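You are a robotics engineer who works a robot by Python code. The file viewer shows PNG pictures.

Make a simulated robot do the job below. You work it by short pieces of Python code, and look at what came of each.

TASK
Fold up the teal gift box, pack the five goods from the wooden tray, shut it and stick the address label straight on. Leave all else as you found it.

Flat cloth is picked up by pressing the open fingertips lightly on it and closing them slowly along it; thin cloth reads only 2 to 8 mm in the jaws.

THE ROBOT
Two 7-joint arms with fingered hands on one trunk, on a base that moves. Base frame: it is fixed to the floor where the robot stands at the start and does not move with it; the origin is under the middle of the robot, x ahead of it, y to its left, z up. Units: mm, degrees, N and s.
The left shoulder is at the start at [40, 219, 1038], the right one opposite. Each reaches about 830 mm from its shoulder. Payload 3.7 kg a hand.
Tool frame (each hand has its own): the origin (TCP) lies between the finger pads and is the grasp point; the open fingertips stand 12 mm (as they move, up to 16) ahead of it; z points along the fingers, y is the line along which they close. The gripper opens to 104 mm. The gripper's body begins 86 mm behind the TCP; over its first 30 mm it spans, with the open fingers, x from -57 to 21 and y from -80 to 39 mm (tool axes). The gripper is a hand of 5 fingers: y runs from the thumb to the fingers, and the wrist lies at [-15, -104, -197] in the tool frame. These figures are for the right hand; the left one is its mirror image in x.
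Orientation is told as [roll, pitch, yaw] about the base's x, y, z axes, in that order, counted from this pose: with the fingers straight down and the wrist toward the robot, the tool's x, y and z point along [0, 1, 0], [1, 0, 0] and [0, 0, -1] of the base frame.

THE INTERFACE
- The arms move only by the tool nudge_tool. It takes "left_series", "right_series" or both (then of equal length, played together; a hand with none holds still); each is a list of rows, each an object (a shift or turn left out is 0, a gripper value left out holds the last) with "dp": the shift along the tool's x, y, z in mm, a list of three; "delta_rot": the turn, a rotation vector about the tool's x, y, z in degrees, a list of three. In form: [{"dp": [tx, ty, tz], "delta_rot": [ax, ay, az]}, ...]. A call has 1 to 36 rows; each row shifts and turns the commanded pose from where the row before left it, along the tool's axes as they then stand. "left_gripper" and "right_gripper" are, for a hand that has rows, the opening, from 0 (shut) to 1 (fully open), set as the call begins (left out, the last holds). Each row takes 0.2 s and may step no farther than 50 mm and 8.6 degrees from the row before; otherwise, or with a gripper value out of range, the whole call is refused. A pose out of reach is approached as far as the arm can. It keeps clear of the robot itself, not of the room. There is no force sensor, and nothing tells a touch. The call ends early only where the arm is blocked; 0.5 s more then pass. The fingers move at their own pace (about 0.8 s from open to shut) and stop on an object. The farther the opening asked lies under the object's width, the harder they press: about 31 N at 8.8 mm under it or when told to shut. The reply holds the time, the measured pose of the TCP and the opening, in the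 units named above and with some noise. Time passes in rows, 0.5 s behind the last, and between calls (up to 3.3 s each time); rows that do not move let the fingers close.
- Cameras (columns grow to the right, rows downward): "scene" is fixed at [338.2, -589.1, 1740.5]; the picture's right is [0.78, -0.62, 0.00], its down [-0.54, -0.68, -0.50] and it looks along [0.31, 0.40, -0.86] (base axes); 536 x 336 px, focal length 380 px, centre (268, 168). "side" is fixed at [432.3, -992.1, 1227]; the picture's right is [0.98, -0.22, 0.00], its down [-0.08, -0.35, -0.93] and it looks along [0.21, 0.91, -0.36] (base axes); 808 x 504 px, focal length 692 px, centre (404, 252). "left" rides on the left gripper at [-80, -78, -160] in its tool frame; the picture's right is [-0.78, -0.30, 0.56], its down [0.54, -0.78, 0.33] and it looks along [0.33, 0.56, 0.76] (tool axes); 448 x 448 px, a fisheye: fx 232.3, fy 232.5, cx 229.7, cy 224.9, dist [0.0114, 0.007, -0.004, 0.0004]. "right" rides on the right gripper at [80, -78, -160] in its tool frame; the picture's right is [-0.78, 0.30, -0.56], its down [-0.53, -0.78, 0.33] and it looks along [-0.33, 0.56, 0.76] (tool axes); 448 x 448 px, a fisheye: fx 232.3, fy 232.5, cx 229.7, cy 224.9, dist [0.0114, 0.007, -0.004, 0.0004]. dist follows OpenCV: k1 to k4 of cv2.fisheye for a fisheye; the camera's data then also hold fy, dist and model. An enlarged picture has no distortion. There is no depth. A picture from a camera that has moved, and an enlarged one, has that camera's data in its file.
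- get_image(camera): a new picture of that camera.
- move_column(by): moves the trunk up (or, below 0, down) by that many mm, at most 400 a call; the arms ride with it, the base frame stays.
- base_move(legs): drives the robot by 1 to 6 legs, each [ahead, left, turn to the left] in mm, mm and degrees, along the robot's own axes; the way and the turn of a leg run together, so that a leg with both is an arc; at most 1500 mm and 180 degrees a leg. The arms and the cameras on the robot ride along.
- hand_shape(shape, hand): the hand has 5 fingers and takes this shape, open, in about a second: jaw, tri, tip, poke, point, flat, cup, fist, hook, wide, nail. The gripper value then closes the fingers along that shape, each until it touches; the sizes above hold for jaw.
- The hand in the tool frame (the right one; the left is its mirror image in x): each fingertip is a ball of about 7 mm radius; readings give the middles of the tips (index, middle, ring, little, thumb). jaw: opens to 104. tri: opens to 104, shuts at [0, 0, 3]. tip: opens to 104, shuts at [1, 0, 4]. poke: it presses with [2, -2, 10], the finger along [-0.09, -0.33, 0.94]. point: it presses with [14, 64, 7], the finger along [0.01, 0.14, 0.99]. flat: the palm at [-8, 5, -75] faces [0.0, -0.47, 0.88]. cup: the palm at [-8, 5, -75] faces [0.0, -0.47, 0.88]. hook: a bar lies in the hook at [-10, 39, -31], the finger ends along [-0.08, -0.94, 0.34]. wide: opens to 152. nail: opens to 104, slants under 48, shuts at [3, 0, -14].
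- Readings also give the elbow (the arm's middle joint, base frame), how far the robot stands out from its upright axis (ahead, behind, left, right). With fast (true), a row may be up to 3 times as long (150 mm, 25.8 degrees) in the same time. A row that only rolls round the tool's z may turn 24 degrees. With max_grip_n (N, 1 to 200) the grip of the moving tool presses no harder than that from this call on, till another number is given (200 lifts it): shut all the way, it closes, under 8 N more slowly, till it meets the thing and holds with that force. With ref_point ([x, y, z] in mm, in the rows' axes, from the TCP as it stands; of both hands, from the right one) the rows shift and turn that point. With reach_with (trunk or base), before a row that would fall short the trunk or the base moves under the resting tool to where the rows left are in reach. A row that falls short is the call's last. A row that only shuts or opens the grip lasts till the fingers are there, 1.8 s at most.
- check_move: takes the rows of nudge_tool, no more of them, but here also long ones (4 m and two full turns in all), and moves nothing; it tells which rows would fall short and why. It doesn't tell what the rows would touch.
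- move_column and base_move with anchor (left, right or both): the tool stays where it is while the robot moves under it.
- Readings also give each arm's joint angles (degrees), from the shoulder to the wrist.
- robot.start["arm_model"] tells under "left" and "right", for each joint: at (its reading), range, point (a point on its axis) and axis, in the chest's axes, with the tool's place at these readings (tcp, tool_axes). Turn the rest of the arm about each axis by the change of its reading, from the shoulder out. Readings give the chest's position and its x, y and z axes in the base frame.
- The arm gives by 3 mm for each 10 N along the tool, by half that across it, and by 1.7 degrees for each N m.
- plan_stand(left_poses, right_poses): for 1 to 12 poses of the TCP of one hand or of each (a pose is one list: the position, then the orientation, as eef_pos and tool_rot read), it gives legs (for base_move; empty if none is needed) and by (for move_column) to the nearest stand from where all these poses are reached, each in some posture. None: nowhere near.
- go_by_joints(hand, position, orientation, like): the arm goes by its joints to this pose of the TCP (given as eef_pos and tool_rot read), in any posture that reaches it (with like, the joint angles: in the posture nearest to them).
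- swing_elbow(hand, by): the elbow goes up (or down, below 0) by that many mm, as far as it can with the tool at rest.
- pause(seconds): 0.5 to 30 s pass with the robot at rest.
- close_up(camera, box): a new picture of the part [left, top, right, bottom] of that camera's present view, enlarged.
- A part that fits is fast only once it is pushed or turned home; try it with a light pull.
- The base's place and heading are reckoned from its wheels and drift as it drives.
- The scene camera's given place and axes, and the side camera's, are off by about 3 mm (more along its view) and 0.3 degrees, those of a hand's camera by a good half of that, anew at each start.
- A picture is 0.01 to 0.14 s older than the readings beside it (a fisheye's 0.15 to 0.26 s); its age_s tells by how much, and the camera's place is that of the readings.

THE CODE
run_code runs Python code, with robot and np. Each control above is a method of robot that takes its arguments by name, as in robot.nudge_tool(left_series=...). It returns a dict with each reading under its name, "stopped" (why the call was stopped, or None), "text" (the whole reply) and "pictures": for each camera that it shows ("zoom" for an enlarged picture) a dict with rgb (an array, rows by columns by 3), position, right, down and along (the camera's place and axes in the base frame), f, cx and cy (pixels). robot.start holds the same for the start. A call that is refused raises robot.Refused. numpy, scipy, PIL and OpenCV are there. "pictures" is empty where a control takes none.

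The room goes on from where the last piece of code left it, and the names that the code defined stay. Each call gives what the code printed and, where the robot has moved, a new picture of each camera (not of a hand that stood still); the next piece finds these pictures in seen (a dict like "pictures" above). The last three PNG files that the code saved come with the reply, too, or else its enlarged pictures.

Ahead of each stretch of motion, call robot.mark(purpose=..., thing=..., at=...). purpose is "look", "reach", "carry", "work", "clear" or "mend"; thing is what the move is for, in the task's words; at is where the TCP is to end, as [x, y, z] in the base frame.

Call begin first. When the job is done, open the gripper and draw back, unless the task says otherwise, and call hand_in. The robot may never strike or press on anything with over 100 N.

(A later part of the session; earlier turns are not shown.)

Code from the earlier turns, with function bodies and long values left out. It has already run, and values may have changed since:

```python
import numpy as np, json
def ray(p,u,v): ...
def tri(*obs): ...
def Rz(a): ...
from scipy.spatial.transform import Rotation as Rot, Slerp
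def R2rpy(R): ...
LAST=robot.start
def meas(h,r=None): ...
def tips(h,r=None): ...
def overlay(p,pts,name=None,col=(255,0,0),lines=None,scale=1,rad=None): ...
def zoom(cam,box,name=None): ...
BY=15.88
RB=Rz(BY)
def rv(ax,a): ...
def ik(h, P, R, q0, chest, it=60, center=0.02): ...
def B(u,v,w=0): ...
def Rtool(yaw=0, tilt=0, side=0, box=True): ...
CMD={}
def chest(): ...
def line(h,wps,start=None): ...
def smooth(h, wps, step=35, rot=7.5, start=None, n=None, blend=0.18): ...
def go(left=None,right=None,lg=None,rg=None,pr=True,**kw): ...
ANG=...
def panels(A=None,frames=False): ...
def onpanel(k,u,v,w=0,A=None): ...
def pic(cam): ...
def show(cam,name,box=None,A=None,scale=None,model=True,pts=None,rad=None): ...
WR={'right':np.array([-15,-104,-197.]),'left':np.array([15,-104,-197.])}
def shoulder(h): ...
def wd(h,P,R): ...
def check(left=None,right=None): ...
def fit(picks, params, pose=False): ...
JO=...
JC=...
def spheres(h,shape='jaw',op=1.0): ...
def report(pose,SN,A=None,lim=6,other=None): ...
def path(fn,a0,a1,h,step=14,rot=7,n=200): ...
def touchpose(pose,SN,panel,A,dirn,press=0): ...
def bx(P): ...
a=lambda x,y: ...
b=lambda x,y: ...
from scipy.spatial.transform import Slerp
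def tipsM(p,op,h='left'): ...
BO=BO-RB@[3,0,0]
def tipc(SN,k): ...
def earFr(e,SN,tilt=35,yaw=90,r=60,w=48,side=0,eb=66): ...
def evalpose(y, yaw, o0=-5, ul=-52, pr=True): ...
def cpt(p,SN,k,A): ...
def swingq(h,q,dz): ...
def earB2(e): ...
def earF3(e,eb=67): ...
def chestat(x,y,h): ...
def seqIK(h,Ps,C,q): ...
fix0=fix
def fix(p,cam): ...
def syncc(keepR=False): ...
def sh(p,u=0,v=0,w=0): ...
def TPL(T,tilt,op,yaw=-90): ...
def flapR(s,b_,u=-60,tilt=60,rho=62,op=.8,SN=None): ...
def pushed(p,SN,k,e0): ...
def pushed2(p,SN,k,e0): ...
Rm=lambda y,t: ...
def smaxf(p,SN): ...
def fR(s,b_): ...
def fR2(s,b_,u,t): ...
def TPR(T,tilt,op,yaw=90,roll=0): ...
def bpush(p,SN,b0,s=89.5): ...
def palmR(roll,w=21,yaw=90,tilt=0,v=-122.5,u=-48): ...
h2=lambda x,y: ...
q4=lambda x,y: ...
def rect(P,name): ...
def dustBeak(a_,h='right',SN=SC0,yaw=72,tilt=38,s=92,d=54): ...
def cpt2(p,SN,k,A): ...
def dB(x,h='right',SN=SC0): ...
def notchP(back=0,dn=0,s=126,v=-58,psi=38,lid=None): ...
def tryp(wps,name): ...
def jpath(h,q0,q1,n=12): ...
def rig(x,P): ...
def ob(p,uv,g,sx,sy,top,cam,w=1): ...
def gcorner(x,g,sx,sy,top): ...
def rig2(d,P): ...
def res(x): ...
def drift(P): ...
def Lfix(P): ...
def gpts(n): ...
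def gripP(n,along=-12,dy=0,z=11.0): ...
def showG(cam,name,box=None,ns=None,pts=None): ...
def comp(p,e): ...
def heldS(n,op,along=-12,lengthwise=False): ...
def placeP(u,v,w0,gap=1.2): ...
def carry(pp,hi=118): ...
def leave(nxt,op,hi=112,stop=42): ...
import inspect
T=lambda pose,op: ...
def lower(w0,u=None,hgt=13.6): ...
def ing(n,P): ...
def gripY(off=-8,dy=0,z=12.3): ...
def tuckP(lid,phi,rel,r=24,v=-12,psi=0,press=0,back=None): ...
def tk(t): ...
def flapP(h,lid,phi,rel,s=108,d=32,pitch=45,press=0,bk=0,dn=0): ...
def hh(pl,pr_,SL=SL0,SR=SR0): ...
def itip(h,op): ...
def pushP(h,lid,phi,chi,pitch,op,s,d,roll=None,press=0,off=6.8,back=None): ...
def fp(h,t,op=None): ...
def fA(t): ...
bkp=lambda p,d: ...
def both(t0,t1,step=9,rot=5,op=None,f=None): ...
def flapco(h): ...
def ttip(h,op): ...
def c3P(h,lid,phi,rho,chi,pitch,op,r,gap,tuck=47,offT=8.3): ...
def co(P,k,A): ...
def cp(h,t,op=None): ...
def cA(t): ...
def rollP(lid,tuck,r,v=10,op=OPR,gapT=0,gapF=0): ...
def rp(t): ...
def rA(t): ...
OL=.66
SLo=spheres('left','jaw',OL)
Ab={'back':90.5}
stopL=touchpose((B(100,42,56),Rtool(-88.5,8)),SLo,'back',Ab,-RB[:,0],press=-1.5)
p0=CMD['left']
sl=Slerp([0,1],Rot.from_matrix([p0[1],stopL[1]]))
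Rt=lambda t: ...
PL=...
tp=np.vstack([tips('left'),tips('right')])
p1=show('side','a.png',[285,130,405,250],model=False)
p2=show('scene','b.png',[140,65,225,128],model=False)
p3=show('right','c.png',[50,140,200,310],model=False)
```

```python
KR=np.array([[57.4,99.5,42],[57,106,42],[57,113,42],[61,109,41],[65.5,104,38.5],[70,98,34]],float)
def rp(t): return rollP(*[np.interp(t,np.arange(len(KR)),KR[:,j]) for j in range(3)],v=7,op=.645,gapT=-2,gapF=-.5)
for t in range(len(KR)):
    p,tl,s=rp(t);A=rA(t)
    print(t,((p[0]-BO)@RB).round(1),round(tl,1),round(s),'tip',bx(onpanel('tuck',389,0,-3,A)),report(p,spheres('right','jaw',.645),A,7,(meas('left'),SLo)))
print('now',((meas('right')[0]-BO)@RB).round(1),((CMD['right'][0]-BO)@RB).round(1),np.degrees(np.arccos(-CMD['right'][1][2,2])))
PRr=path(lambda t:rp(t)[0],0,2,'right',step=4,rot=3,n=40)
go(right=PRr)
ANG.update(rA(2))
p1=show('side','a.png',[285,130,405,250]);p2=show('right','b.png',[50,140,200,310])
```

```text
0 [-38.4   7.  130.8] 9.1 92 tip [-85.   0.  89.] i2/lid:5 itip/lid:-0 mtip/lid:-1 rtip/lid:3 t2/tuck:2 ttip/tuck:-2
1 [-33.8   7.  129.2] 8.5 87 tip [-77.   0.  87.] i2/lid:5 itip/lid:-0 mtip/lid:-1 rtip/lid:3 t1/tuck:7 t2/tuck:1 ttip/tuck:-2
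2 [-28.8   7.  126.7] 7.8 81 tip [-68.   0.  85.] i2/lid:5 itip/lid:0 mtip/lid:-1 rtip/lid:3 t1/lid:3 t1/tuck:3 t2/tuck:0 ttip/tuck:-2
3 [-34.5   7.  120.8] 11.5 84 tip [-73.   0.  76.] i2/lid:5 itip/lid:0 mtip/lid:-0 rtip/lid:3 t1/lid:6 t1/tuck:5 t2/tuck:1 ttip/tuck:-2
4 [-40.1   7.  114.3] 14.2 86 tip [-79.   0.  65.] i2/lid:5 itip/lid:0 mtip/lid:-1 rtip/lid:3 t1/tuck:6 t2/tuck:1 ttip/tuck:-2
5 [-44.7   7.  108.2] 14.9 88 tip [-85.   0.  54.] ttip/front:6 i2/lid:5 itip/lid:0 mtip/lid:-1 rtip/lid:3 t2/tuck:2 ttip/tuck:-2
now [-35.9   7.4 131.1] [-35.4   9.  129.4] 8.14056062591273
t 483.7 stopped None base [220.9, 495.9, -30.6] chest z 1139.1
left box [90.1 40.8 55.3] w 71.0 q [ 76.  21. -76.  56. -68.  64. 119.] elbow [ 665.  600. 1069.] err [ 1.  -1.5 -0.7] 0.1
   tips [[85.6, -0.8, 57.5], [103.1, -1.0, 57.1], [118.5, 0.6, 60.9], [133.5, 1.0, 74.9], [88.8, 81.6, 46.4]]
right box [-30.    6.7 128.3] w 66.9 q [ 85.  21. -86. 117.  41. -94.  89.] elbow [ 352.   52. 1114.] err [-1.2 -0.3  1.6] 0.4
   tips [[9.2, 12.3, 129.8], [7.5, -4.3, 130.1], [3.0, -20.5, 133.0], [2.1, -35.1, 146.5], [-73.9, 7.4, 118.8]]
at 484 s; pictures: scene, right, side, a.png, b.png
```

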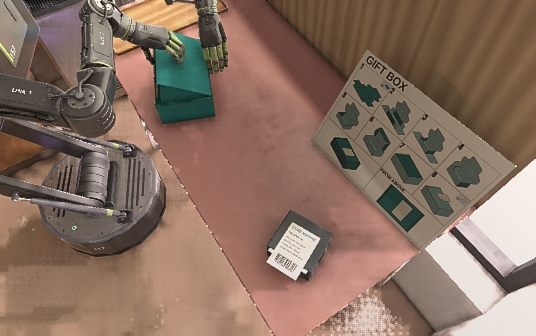

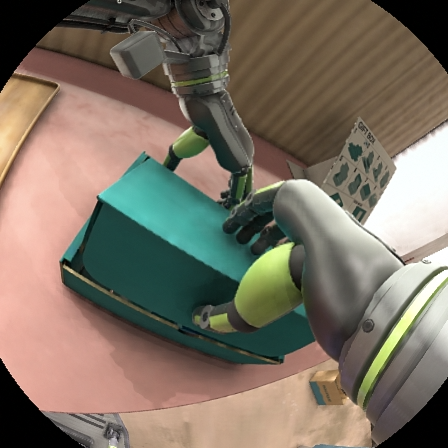

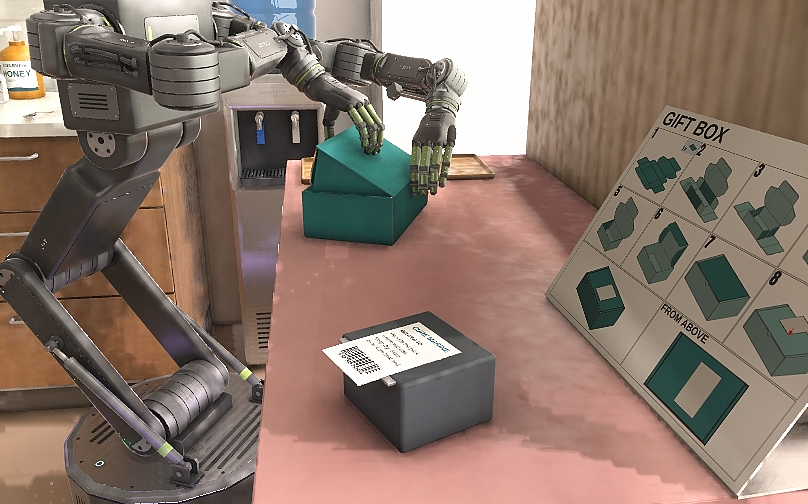

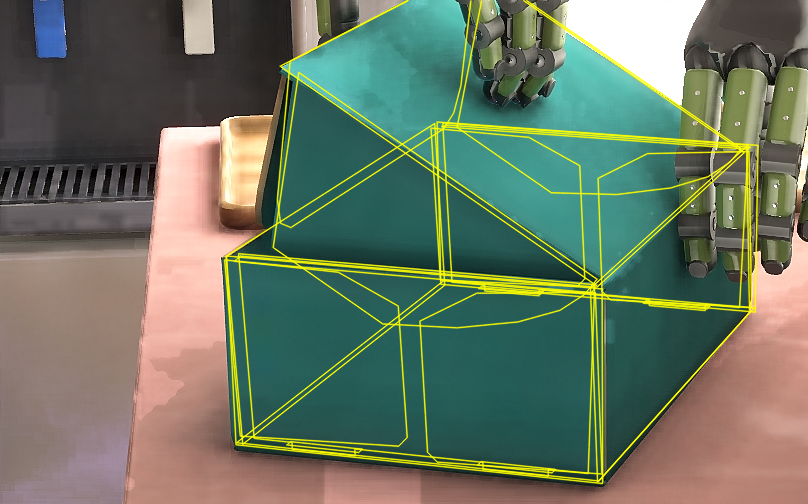

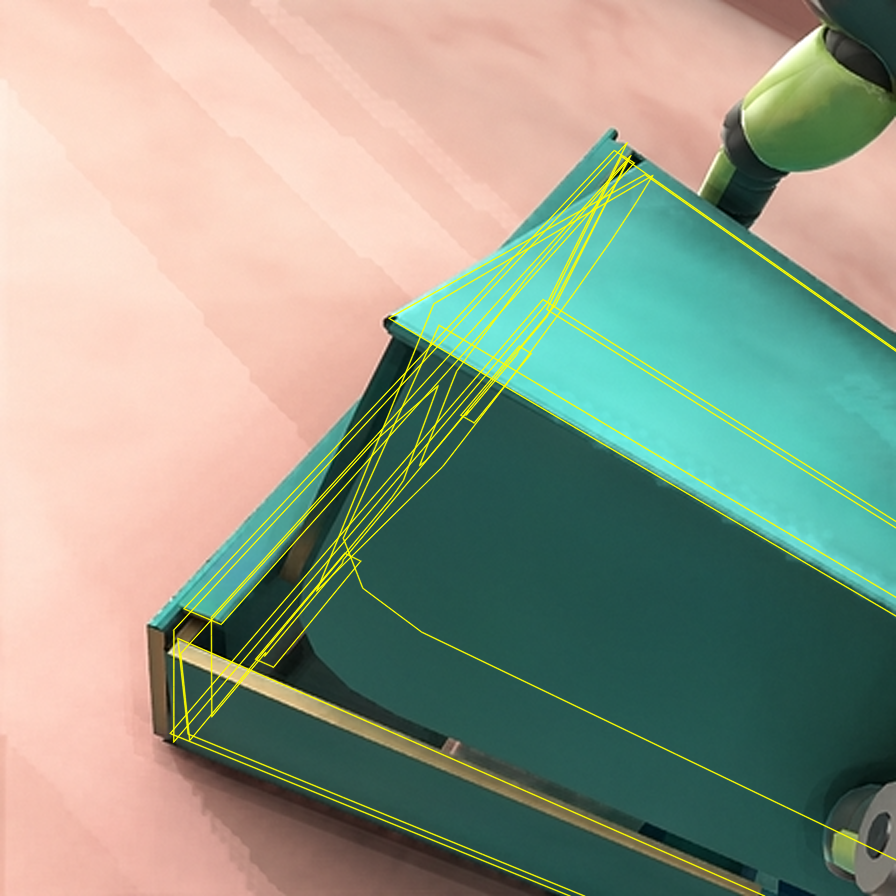

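```python
GT=[-2,-2,-2,-5,-4.5,-2.5]
def rp(t): return rollP(*[np.interp(t,np.arange(len(KR)),KR[:,j]) for j in range(3)],v=7,op=.645,gapT=np.interp(t,range(6),GT),gapF=-.5)
PRr=path(lambda t:rp(t)[0],2,5,'right',step=4.5,rot=3,n=40)
print([bx(p[0]).tolist() for p in PRr])
go(right=PRr)
ANG.update(rA(5))
print('T',co(tips('right')[4],'tuck',None),'I',co(tips('right')[0],'lid',None),co(tips('right')[1],'lid',None))
p1=show('side','a.png',[285,130,405,250]);p2=show('right','b.png',None)
```

```text
[[-30.0, 7.0, 123.0], [-32.0, 7.0, 119.0], [-35.0, 7.0, 116.0], [-38.0, 7.0, 113.0], [-41.0, 7.0, 111.0], [-44.0, 7.0, 108.0]]
t 485.4 stopped None base [221.0, 495.9, -30.6] chest z 1138.6
left box [90.1 40.5 55.2] w 71.0 q [ 76.  22. -76.  57. -68.  64. 119.] elbow [ 665.  600. 1069.] err [ 1.  -1.7 -0.8] 0.2
   tips [[85.1, -1.7, 57.0], [103.0, -1.2, 57.0], [118.5, 0.3, 60.8], [133.4, 0.7, 74.8], [88.8, 81.4, 46.3]]
right box [-43.9   6.2 109. ] w 68.6 q [ 82.  21. -91. 123.  29. -97.  95.] elbow [ 356.   54. 1095.] err [ 0.3 -0.8  0.9] 0.6
   tips [[-4.5, 12.6, 115.0], [-1.7, -4.9, 116.9], [-9.9, -21.5, 118.1], [-14.3, -35.6, 131.2], [-83.2, 7.6, 94.7]]
T [34.4  7.6 -5.4] I [  87.8 -101.9   -8.7] [  85.8 -109.6  -11.4]
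at 485 s; pictures: scene, right, side, a.png, b.png
```

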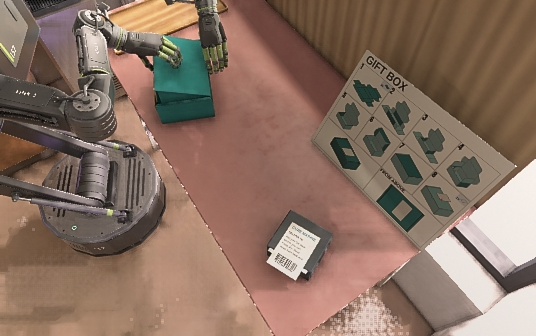

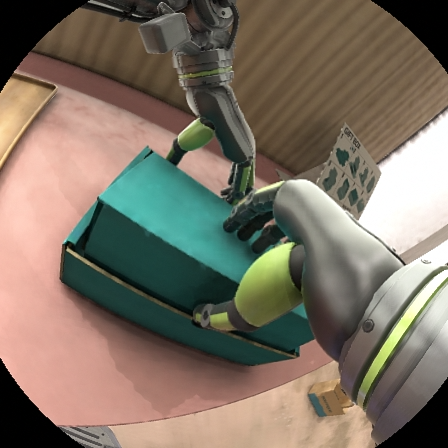

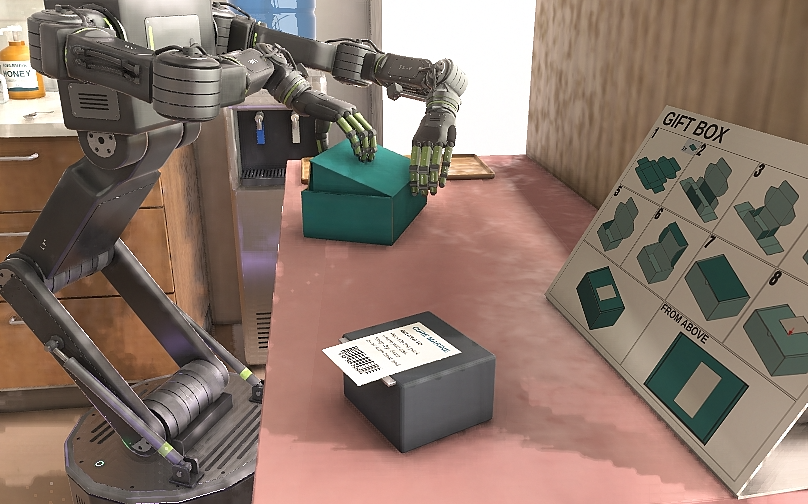

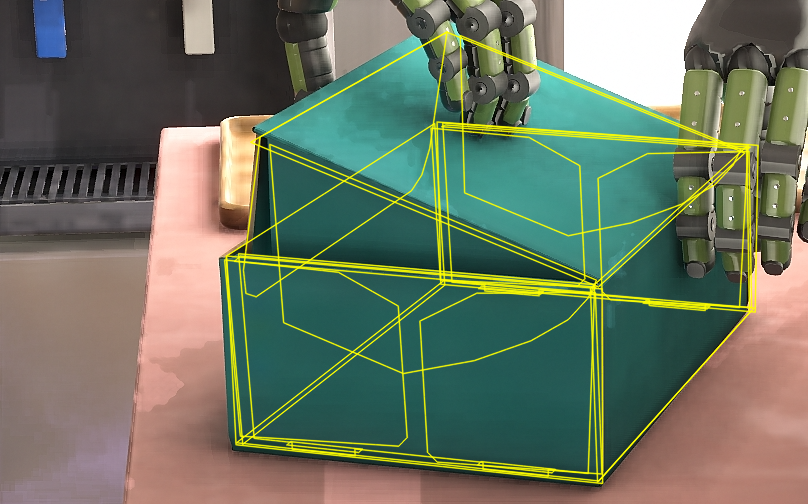

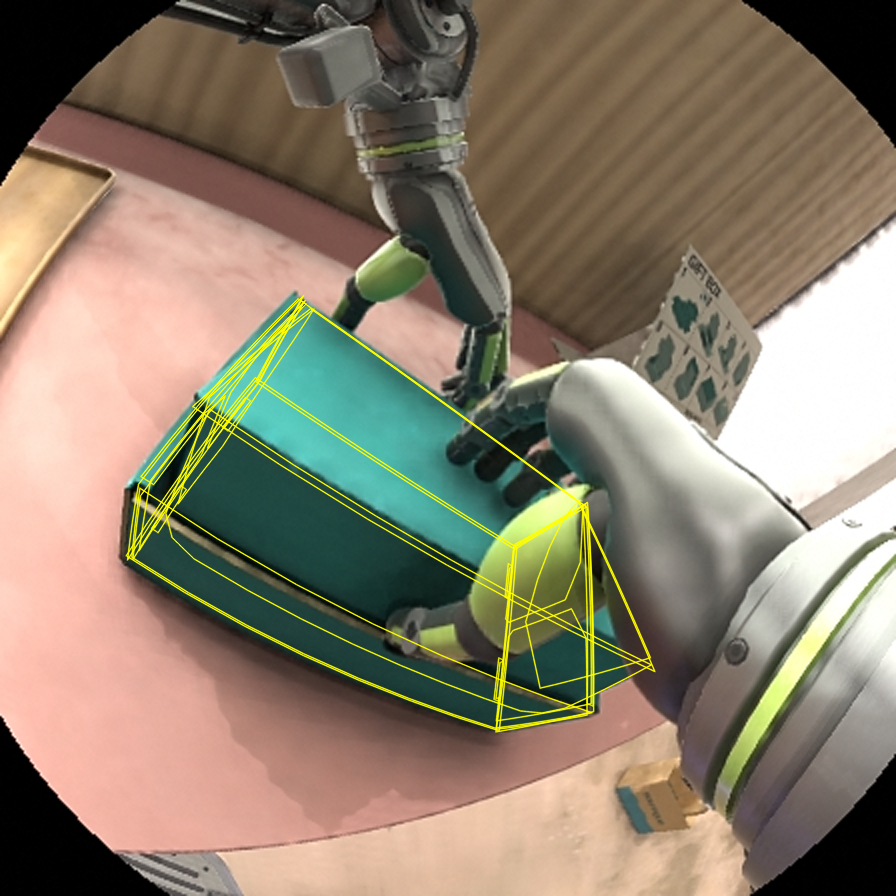

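```python
OPP=.75
def pressP(lid,s,tilt,op=OPP,v=-2,gap=0):
    M=panels({'lid':lid},True)['lid'][0];R=Rtool(0,tilt)@rv([0,1,0],-3)
    mt=np.array(JC['m'][3])*(1-op)+np.array(JO['m'][3])*op
    return ((M@[160+s,v,-3-7-gap,1])[:3]-R@mt,R)
print((RB.T@pressP(70,90,0)[1]).round(2))
KP=np.array([[69,96,13,1],[69,112,9,1],[73,120,6,0],[81,121,5,0],[89.3,121,5,0]],float)
def pq(t):
    k=[np.interp(t,np.arange(len(KP)),KP[:,j]) for j in range(4)];return pressP(k[0],k[1],k[2],gap=k[3])
for t in range(5):
    p=pq(t);A={'lid':KP[t,0],'tuck':np.interp(KP[t,0],[70,89],[96,88])};print(bx(p[0]),tipsM(p,OPP,'right'),report(p,spheres('right','jaw',OPP),A,8,(meas('left'),SLo)),bx(onpanel('tuck',389,0,-1.5,A)))
PP=[pq(0)]+path(pq,0,4,'right',step=8,rot=4,n=60);print(len(PP))
check(right=PP)
```

```text
[[ 0.    1.    0.  ]
 [ 1.   -0.   -0.05]
 [-0.05  0.   -1.  ]]
[-57.   9. 113.] [[-11, 15, 120], [-11, -2, 120], [-11, -19, 125], [-17, -33, 142], [-102, 9, 100]] i2/lid:5 itip/lid:0 mtip/lid:0 rtip/lid:5 [-86.   0.  57.]
[-72.   9. 121.] [[-26, 15, 125], [-26, -2, 125], [-26, -19, 130], [-31, -33, 148], [-118, 9, 112]] i2/lid:5 itip/lid:0 mtip/lid:0 rtip/lid:5 [-86.   0.  57.]
[-83.   9. 117.] [[-37, 15, 119], [-37, -2, 119], [-37, -19, 124], [-40, -33, 142], [-130, 9, 110]] i2/lid:5 itip/lid:-1 m2/lid:7 mtip/lid:-1 rtip/lid:4 [-86.   0.  46.]
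[-89.   9. 102.] [[-43, 15, 103], [-43, -2, 103], [-42, -19, 108], [-45, -33, 126], [-135, 9, 96]] i2/lid:5 itip/lid:-1 m2/lid:7 mtip/lid:-1 rtip/lid:4 [-84.  -0.  24.]
[-91.   9.  85.] [[-45, 15, 85], [-45, -2, 85], [-44, -19, 90], [-48, -33, 108], [-138, 9, 78]] i2/lid:6 itip/lid:-1 m2/lid:6 mtip/lid:-0 rtip/lid:4 [-79.   0.   2.]
9
check 9 rows: ok
at 485 s; pictures: scene, side
```

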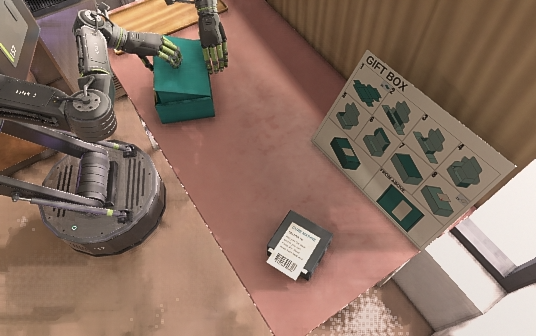

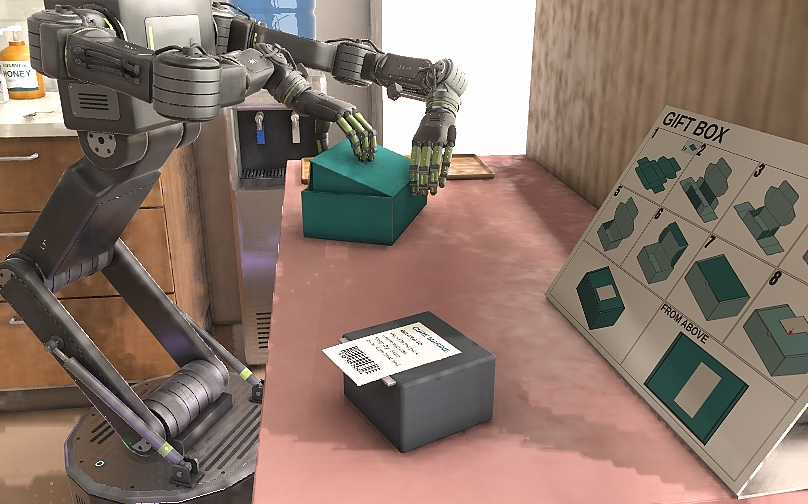

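```python
def pressP(lid,s,tilt,op=OPP,v=-2,gap=0):
    M=panels({'lid':lid},True)['lid'][0];R=Rtool(0,tilt)@rv([0,1,0],2)
    mt=np.array(JC['m'][3])*(1-op)+np.array(JO['m'][3])*op
    return ((M@[160+s,v,-3-7-gap,1])[:3]-R@mt,R)
PP=[pq(0)]+path(pq,0,4,'right',step=7,rot=4,n=60)
robot.mark(purpose='work',thing='press the lid of the gift box shut',at=[float(x) for x in PP[-1][0]])
go(right=PP,rg=OPP,max_grip_n=30)
ANG.update(lid=88.5,tuck=88)
p1=show('side','a.png',[285,140,445,250],model=False);p2=show('right','b.png',None,model=False);p3=show('scene','c.png',[135,25,235,130],model=False)
```

```text
t 487.9 stopped None base [220.9, 495.9, -30.6] chest z 1135.3
left box [89.9 40.7 55.2] w 71.0 q [ 76.  22. -76.  57. -68.  64. 119.] elbow [ 669.  600. 1067.] err [ 0.8 -1.6 -0.8] 0.2
   tips [[84.9, -1.6, 57.0], [102.8, -1.1, 57.0], [118.3, 0.4, 60.8], [133.2, 0.9, 74.8], [88.7, 81.5, 46.3]]
right box [-89.3   8.2  86.1] w 77.6 q [ 79.  22. -89. 126.  38. -99.  97.] elbow [ 347.   53. 1081.] err [ 1.7 -0.7  0.3] 0.5
   tips [[-42.8, 13.5, 86.4], [-45.0, -2.4, 86.1], [-43.6, -19.2, 89.9], [-45.1, -33.9, 103.2], [-135.8, 7.8, 78.6]]
at 488 s; pictures: scene, right, side, a.png, b.png, c.png
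```

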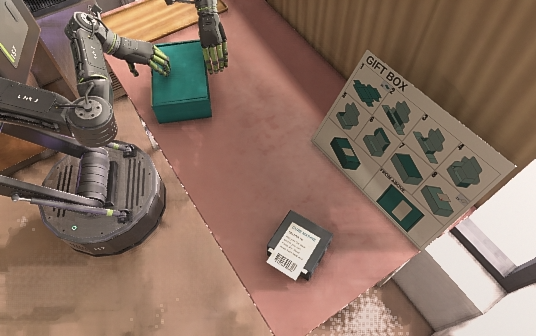

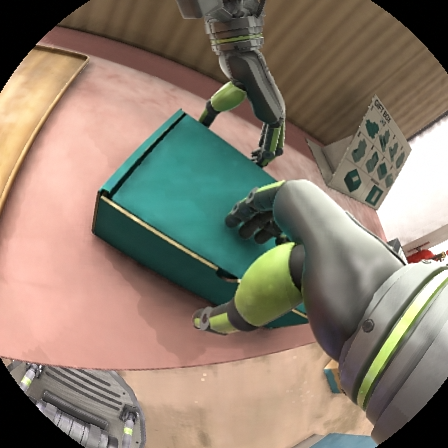

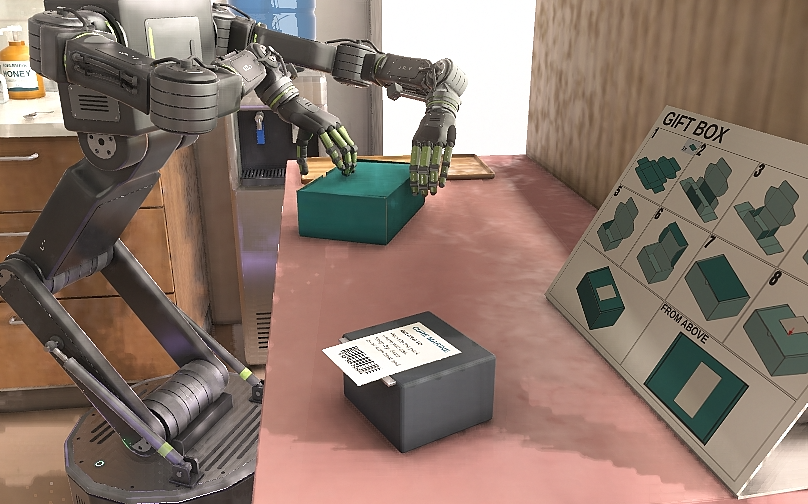

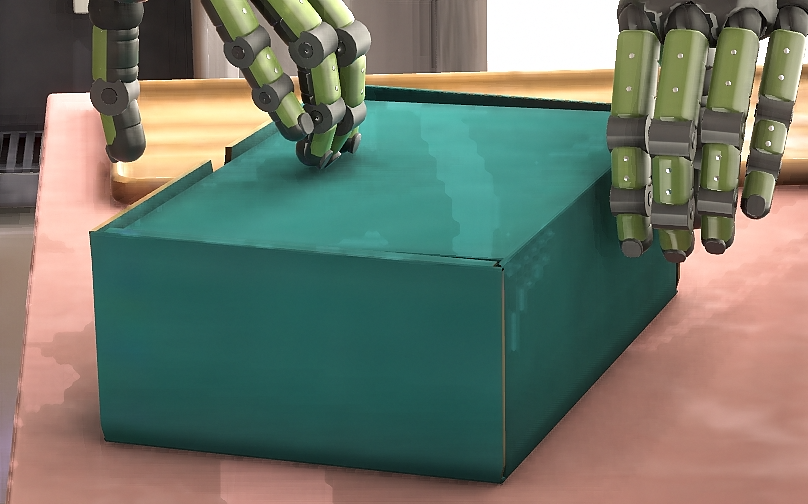

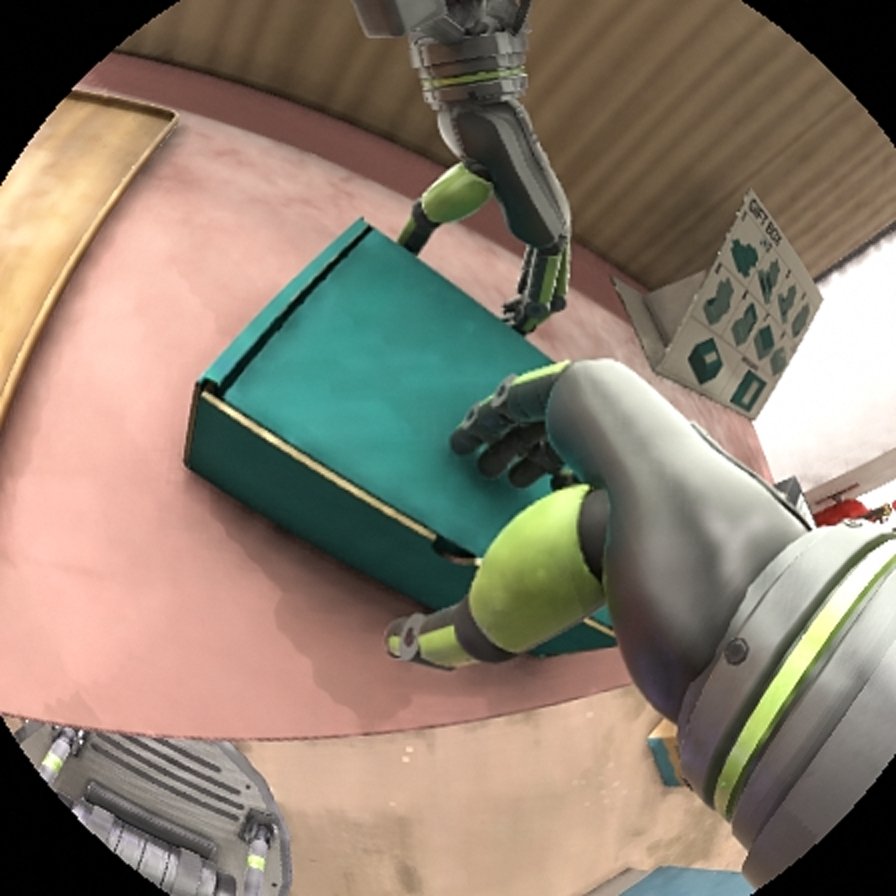

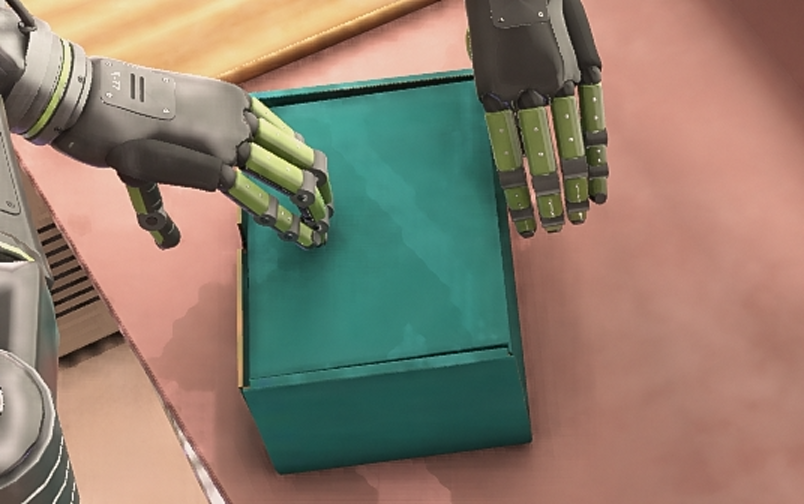

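```python
fit([(p1,(90,233),'sideR',(-80,-206.5,-3)),(p1,(103,439),'sideR',(-80,-124,-3)),(p1,(502,268),'sideR',(80,-206.5,-3)),(p1,(502,483),'sideR',(80,-124,-3)),
     (p3,a(531,441),'sideR',(80,-124,-3)),(p3,a(513,358),'sideR',(80,-206.5,-3)),(p3,a(243,389),'sideR',(-80,-206.5,-3)),(p3,a(277,473),'sideR',(-80,-124,-3)),
     (p2,b(195,383),'sideL',(-80,206.5,-3)),(p2,b(363,219),'sideL',(80,206.5,-3))],[],pose=True)
L1=zoom('scene',[250,200,350,290],'a.png')
L2=zoom('side',[310,300,510,460],'b.png')
L3=zoom('side',[630,300,770,470],'c.png')
```

```text
{} [640.6 242.1 823. ] -28.88 res [1.3 0.6 1.1 0.7 1.2 0.6 0.6 0.2 0.8 1.7]
at 488 s; pictures: a.png, b.png, c.png
```

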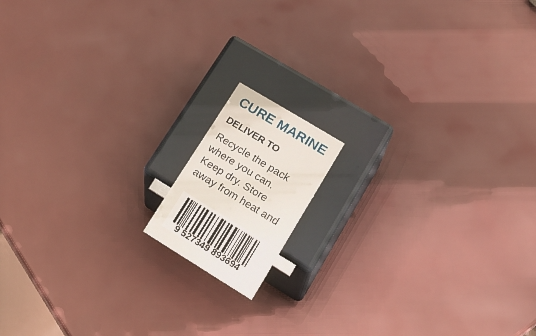

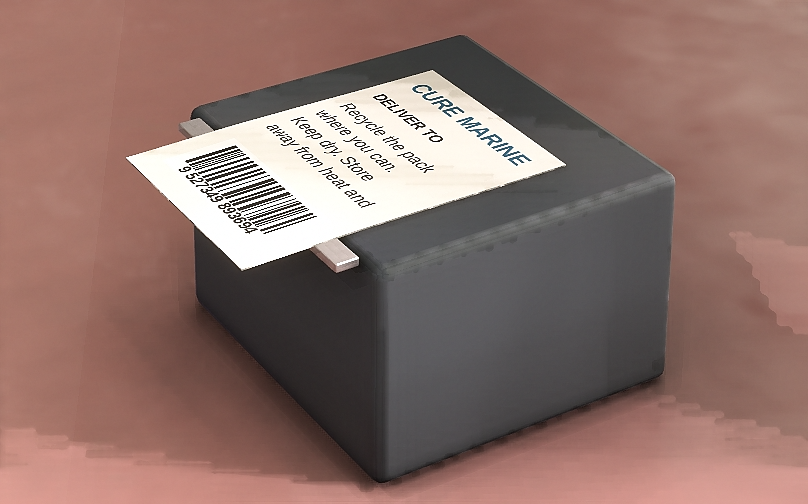

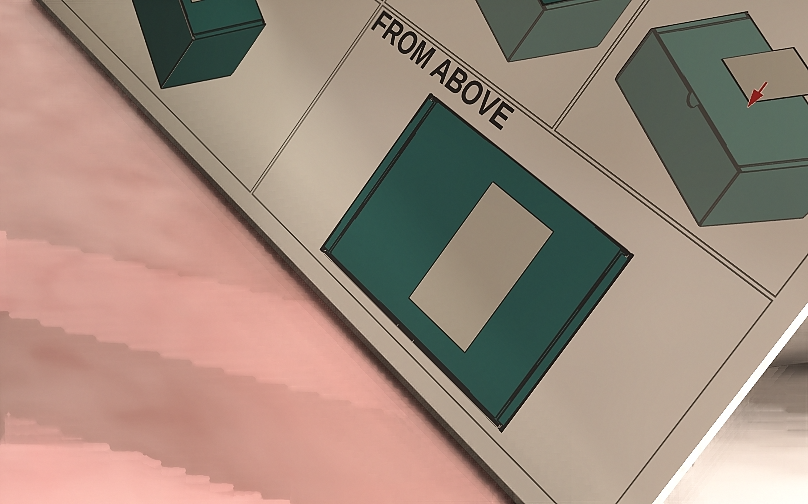

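```python
import cv2
Hm=cv2.getPerspectiveTransform(np.float32([(431,94),(633,255),(502,431),(321,249)]),np.float32([(80.5,126.5),(80.5,-126.5),(-80.5,-126.5),(-80.5,126.5)]))
Q=cv2.perspectiveTransform(np.float32([[(493,182),(553,232),(464,353),(409,298),(399,326)]]),Hm)[0];print(Q.round(1),Q[:4].mean(0))
LC=np.array([tri([(L1,u),(L2,v)]) if False else None for u,v in []])
sc=[(239,83),(344,143),(252,300),(143,231)];sd=[(433,69),(566,165),(243,269),(126,158)]
def tri2(pa,ua,pb,ub):
    o1,d1=ray(pa,*ua);o2,d2=ray(pb,*ub);A_=np.c_[d1,-d2];t=np.linalg.lstsq(A_,o2-o1,rcond=None)[0];P1,P2=o1+t[0]*d1,o2+t[1]*d2;return (P1+P2)/2,np.linalg.norm(P1-P2)
R_=[tri2(L1,u,L2,v) for u,v in zip(sc,sd)];LC=np.array([r[0] for r in R_]);print(LC.round(1),[round(r[1],1) for r in R_])
print([np.linalg.norm(LC[i]-LC[(i+1)%4]).round(1) for i in range(4)])
ax=(LC[0]+LC[1]-LC[2]-LC[3])/2;print('axis',np.degrees(np.arctan2(ax[1],ax[0])),LC.mean(0))
for nm,u,v in[('bar right front top',(290,275),(335,264)),('bar right back top',(296,267),(358,259)),('bar left',(149,187),(179,124)),('disp back right top',(393,128),(672,178)),('disp back left top',(234,37),(462,35))]:print(nm,tri2(L1,u,L2,v))
z1=zoom('side',[315,335,405,395],'a.png')
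z2=zoom('scene',[385,175,432,240],'b.png')
```

```text
[[ 56.7  17.7]
 [ 56.5 -57.6]
 [-58.4 -57.4]
 [-57.6  17.7]
 [-79.7   9.3]] [ -0.7040539 -19.88778  ]
[[ 606.  -343.3  895.9]
 [ 632.6 -413.8  894.9]
 [ 525.6 -453.9  895. ]
 [ 499.3 -382.   894.6]] [1.1, 0.3, 0.4, 0.1]
[75.4, 114.3, 76.6, 113.5]
axis 20.23029778368464 [ 565.86876761 -398.24933474  895.10416436]
bar right front top (array([ 552.32118406, -456.22813286,  894.98889254]), 0.6758713683590571)
bar right back top (array([ 558.80959688, -454.72915633,  894.78786131]), 0.34623361411181874)
bar left (array([ 518.47318554, -362.36691294,  894.36975704]), 0.5478289554303557)
disp back right top (array([ 663.90708222, -424.66198404,  892.98979741]), 0.34017367390979625)
disp back left top (array([ 623.35312551, -315.99230778,  894.23416201]), 0.2885340598928138)
at 488 s; pictures: a.png, b.png
```

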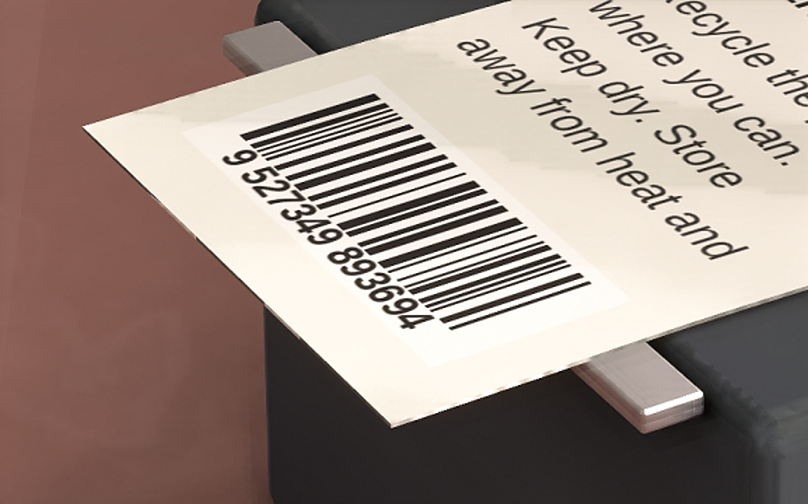

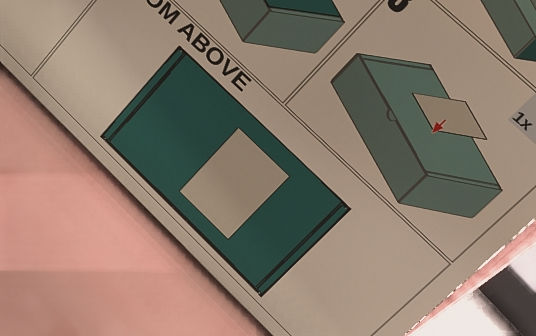

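```python
print(LAST['stands out'],LAST['trunk travel left (down, up)'],LAST['chest position'])
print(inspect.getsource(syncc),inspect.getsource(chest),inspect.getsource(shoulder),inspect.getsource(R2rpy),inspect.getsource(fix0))
LA=20.2;LF=(LC[2]+LC[3])/2;LF[2]=895.1
def labP(F,ang,dl=0,tilt=72,depth=13,side=5):
    R=Rtool(ang+dl,tilt,box=False);P=F+Rz(ang)@[depth,side,0];return (P-R[:,2]*3.5,R)
pk=labP(LF,LA)
print(pk[0],pk[0]+pk[1]@WR['right'])
res=[]
for dl in(0,15):
  pk=labP(LF,LA,dl);seq=[bkp(pk,90),bkp(pk,40),pk,(pk[0]+[10,5,60],pk[1]),(pk[0]+[-40,0,120],pk[1])]
  for x,y,h in[(60,-100,-20),(0,-100,-20),(0,-150,-10),(-30,-200,0),(-50,-150,-20),(30,-200,-15),(0,-250,-10),(-60,-100,-30)]:
    C=chestat(x,y,h);q,s=seqIK('right',seq,C,np.array([40,40,-60,110,-20,-50,90.]));q,e,pt=ik('right',*pk,q,C)
    print(dl,(x,y,h),s,q.round(),pt[3].round())
```

```text
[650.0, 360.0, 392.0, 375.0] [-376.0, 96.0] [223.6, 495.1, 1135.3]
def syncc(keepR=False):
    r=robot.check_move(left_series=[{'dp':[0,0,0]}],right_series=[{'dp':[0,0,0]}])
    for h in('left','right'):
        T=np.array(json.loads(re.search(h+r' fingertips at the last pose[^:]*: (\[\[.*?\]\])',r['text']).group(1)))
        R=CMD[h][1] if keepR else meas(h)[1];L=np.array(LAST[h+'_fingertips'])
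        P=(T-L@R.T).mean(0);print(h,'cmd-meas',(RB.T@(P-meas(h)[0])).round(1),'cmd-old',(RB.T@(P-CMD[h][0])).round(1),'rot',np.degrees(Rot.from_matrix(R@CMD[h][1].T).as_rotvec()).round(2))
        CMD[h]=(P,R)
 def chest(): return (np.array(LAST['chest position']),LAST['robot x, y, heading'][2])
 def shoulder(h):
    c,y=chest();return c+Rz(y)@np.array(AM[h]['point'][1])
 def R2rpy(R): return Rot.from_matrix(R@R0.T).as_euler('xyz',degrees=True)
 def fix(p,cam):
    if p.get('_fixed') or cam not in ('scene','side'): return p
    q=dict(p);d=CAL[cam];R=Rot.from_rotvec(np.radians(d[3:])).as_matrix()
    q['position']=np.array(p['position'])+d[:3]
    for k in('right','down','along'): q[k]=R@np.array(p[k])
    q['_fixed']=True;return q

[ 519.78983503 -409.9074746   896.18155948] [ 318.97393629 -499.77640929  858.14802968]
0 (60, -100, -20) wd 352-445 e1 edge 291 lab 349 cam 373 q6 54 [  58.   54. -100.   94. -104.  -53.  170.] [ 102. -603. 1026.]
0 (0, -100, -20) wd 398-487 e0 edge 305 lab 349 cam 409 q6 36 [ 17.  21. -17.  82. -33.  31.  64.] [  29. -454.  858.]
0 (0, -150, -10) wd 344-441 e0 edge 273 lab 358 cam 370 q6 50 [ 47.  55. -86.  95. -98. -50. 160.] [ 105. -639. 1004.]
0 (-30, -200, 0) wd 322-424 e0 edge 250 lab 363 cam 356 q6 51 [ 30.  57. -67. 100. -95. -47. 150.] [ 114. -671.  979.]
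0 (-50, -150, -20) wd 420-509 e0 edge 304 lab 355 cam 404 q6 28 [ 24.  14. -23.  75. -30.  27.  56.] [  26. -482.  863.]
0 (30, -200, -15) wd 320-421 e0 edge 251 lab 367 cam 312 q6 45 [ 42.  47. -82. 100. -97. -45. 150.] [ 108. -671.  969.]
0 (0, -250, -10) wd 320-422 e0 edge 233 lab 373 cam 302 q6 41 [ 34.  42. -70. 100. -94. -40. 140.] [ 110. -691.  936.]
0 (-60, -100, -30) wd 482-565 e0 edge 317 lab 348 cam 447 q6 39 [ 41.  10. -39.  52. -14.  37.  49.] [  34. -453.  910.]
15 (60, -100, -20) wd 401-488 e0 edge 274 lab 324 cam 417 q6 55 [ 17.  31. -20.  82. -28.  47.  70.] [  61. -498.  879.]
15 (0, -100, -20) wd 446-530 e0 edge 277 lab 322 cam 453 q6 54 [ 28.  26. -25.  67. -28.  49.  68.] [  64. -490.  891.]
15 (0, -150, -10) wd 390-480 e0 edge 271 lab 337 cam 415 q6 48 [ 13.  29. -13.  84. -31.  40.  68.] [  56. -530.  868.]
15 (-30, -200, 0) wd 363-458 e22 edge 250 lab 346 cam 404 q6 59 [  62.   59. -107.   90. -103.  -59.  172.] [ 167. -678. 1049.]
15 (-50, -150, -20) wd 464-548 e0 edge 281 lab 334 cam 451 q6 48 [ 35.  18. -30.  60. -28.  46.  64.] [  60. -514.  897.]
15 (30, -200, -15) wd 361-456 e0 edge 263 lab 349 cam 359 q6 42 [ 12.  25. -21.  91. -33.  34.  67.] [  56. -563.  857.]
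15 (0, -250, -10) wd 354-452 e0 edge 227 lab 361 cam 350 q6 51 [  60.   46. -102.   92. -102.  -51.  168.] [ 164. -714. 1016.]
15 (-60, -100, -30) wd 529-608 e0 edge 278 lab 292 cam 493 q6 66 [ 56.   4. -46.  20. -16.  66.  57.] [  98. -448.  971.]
at 488 s; pictures: none, as the robot has not moved
```

```python
def torel(p,st):  # pose at stand st -> same pose relative to the robot, at the present stand
    x,y,h=LAST['robot x, y, heading'];Rm=Rz(h-st[2]);return (Rm@(p[0]-[st[0],st[1],0])+[x,y,0],Rm@p[1])
def run(h,Ps,q,C):
    Q=[];E=[]
    for p in Ps:
        q,e,pt=ik(h,*p,q,C,it=25,center=0.0015);Q.append(q);E.append(e)
    return np.array(Q),max(E),pt
q0=np.array(LAST['right_joint angles'],float)
tgtF=B(-57.7,-20,0)
for dl in(0,10):
 for st in[(0,-100,-20),(0,-180,-10),(-20,-250,0),(-30,-320,5),(-60,-250,0)]:
  pk=labP(LF,LA,dl);pre=(bkp(pk,90)[0]+[0,0,40],pk[1]);pr_=torel(pre,st)
  P1=smooth('right',[(CMD['right'][0]+[0,0,45],CMD['right'][1]),pr_],step=35,rot=7.5)
  Q1,e1,_=run('right',P1,q0,chest());C=chestat(*st)
  Q2,e2,pt=run('right',line('right',[(pk[0],pk[1],20)],start=pre),Q1[-1],C)
  print(dl,st,'pre',bx(pr_[0]),Q1[-1].round(),'pick',Q2[-1].round(),pt[3].round(),'e',round(e1),round(e2),'minq6',np.abs(np.r_[Q1[:,5],Q2[:,5]]).min().round())
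```

```text
0 (0, -100, -20) pre [  34. -165.  141.] [  58.   65.  -91.  105. -105.  -44.  172.] pick [  66.   44. -108.   82.  -98.  -55.  172.] [ 100. -584. 1034.] e 6 9 minq6 36.0
0 (0, -180, -10) pre [ -18. -174.  141.] [  60.   71. -101.  120.  -88.  -54.  149.] pick [ 54.  52. -96.  97. -91. -54. 154.] [ 128. -662. 1011.] e 0 0 minq6 53.0
0 (-20, -250, 0) pre [ -37. -184.  141.] [  65.   70. -112.  127.  -77.  -67.  134.] pick [  55.   53. -101.  104.  -79.  -64.  141.] [ 187. -709. 1016.] e 3 0 minq6 64.0
0 (-30, -320, 5) pre [ -38. -154.  141.] [  68.   61. -117.  130.  -69.  -78.  122.] pick [  56.   48. -103.  105.  -72.  -70.  131.] [ 233. -738. 1007.] e 0 0 minq6 70.0
0 (-60, -250, 0) pre [   3. -185.  141.] [  65.   66. -107.  121.  -75.  -63.  137.] pick [ 56.  50. -98.  96. -79. -59. 145.] [ 162. -695. 1012.] e 0 0 minq6 59.0
10 (0, -100, -20) pre [  44. -176.  141.] [  97.   53. -143.   94. -101.  -68.  172.] pick [  83.   34. -140.   73.  -91.  -73.  172.] [ 159. -563. 1090.] e 61 62 minq6 20.0
10 (0, -180, -10) pre [  -9. -187.  141.] [  57.   72.  -94.  111. -107.  -48.  172.] pick [  59.   52. -100.   91. -104.  -53.  172.] [ 136. -665. 1026.] e 6 4 minq6 39.0
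10 (-20, -250, 0) pre [ -30. -198.  141.] [  59.   75. -102.  120.  -92.  -55.  154.] pick [ 53.  56. -97.  99. -93. -55. 157.] [ 176. -717. 1020.] e 2 0 minq6 52.0
10 (-30, -320, 5) pre [ -33. -169.  141.] [  63.   69. -108.  125.  -81.  -61.  138.] pick [ 54.  52. -99. 102. -83. -59. 144.] [ 219. -754. 1011.] e 0 0 minq6 59.0
10 (-60, -250, 0) pre [  10. -199.  141.] [ 60.  71. -98. 113. -92. -51. 157.] pick [ 55.  52. -95.  91. -95. -52. 162.] [ 155. -702. 1014.] e 0 0 minq6 48.0
at 488 s; pictures: none, as the robot has not moved
```

```python
pr_=pic('right');pl_=pic('left')
def outline(x,y,h,z=0):
    L=np.array([(330,-200),(330,200),(200,330),(-250,330),(-360,200),(-360,-200),(-250,-330),(200,-330),(330,-200)],float);return np.array([[x,y,z]+Rz(h)@[*l,0] for l in L])
grid=[np.array([[x,y,0] for x in np.linspace(-600,600,13)]) for y in(-200,-600,-1000)]+[np.array([[x,y,0] for y in np.linspace(-1000,200,13)]) for x in(-600,0)]
overlay(pr_,None,'a.png',lines=[outline(-10,-210,-5)]+grid,scale=2)
overlay(pl_,None,'b.png',lines=[outline(-10,-210,-5)]+grid,scale=2)
overlay(pic('side'),None,'c.png',lines=[outline(-10,-210,-5),outline(221,496,-30.6)],scale=1)
```

```text
at 488 s; pictures: a.png, b.png, c.png
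```

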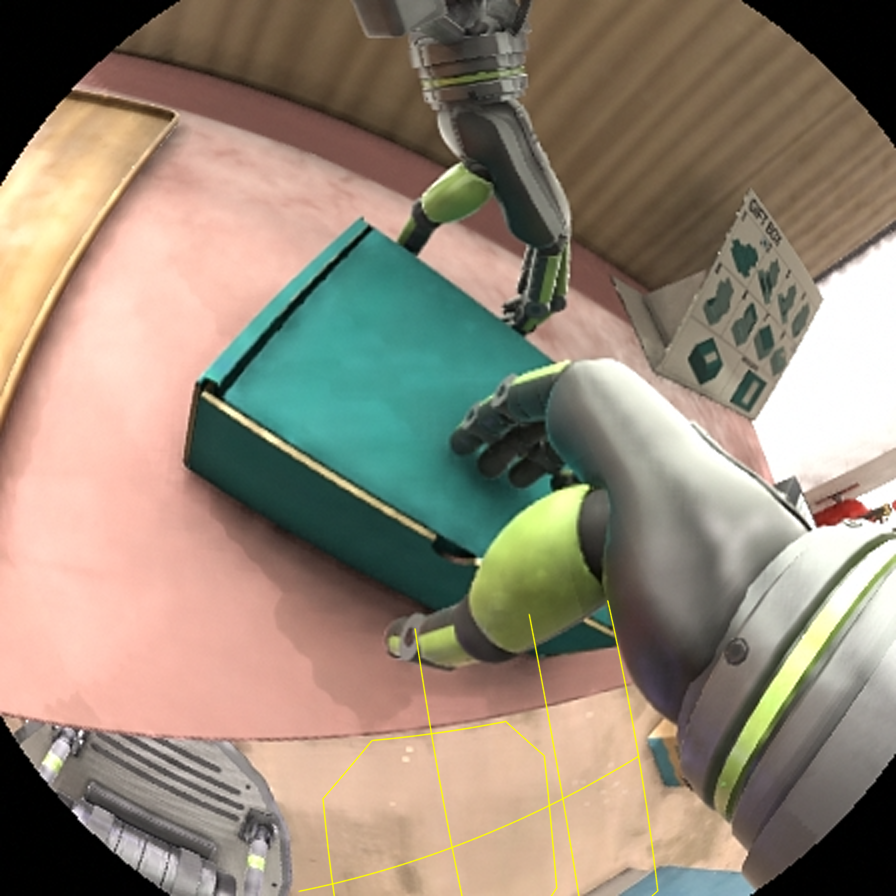

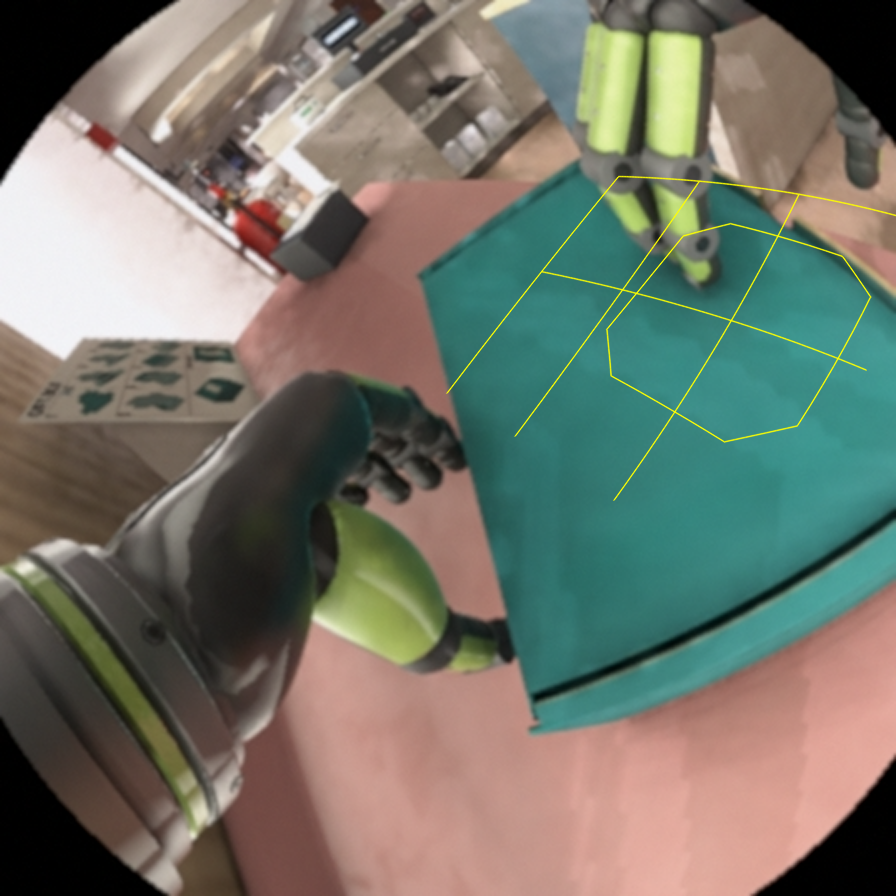

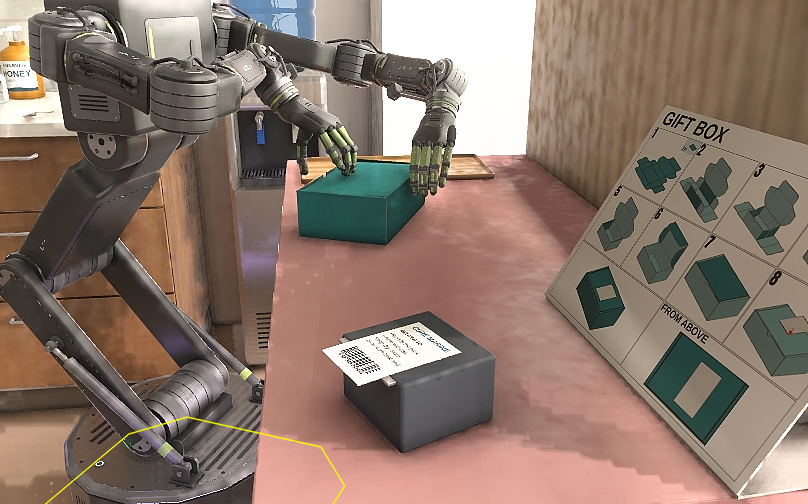

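```python
ST=(-10,-210,-5)
pk=labP(LF,LA);pre=(bkp(pk,90)[0]+[0,0,40],pk[1]);prr=torel(pre,ST)
r0=CMD['right'];sl=Slerp([0,1],Rot.from_matrix([r0[1],prr[1]]));Rt=lambda t:sl(t).as_matrix()
PR=line('right',[(r0[0]+[0,0,12],r0[1],12)])
PR+=smooth('right',[(r0[0]+RB@[0,-8,55],Rt(.08)),(B(-60,-110,175),Rt(.55)),prr],step=35,rot=7.5,start=PR[-1])
l0=CMD['left']
PL=line('left',[(sh(l0,8,0,4)[0],l0[1],12)])
PL+=smooth('left',[(B(100,50,120),l0[1]),(B(60,90,185),Rtool(-85,12)),(B(-10,125,200),Rtool(-80,15))],step=30,rot=7.5,start=PL[-1],n=len(PR)-1)
SR5=spheres('right','jaw',.45)
for pl,pR in zip(PL,PR):print(bx(pl[0]),report(pl,SLo,None,12),'|',bx(pR[0]),wd('right',*pR),report(pR,SR5,None,12),hh(pl,pR,SLo,SR5))
Ql,e,_=run('left',PL,np.array(LAST['left_joint angles'],float),chest());print(Ql[-1].round(),e)
Qr,e,_=run('right',PR,np.array(LAST['right_joint angles'],float),chest());print(Qr[-1].round(),e)
check(left=PL,right=PR)
```

```text
[104.  43.  60.] t1/back:11 t2/back:12 t1/lid:11 | [-83.   7.  98.] 312.0 itip/lid:10 mtip/lid:9 rtip/lid:12 (113, 'i0', 'm1')
[103.  44.  84.]  | [-84.   1. 135.] 294.0  (117, 'i0', 'm1')
[102.  47. 106.]  | [-82. -11. 150.] 269.0  (123, 'i0', 'm1')
[ 99.  52. 127.]  | [-78. -35. 161.] 241.0  (132, 'i0', 'm2')
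[ 91.  60. 147.]  | [-73. -64. 169.] 218.0  (138, 'i1', 'itip')
[ 80.  72. 166.]  | [-66. -93. 174.] 207.0  (149, 'i2', 'itip')
[ 66.  84. 181.]  | [ -58. -115.  175.] 210.0  (163, 'itip', 'itip')
[ 52.  96. 188.]  | [ -51. -134.  172.] 224.0  (181, 'itip', 'itip')
[ 35. 106. 194.]  | [ -43. -152.  165.] 249.0  (200, 'itip', 'itip')
[ 14. 115. 198.]  | [ -36. -169.  155.] 284.0  (221, 'itip', 'itip')
[-10. 125. 200.]  | [ -28. -184.  141.] 324.0  (245, 'itip', 'itip')
[ 85.  53. -74.  99. -61.  59. 142.] 1.2985931661145643e-08
[ 54.  72. -97. 124. -84. -57. 142.] 36.62157578588552
check 11 rows: right hand would fall short: row 5, 6, 7, 8, 9, 10, 11 (row 5: joint 4 at its end (1 is at the shoulder); short by 9.0 mm and 2.0 degrees; another posture of the arm reaches the last pose; with reach_with the robot looks for a place from which the rows are in reach)
left fingertips at the last pose, as now bent (base frame): [[674.0, 319.0, 1030.0], [690.0, 313.0, 1030.0], [705.0, 309.0, 1034.0], [720.0, 306.0, 1047.0], [706.0, 394.0, 1009.0]]
right fingertips at the last pose, as now bent (base frame): [[545.0, 99.0, 1006.0], [543.0, 82.0, 1004.0], [538.0, 66.0, 1007.0], [524.0, 53.0, 1011.0], [516.0, 95.0, 918.0]]
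at 488 s; pictures: scene, side
```

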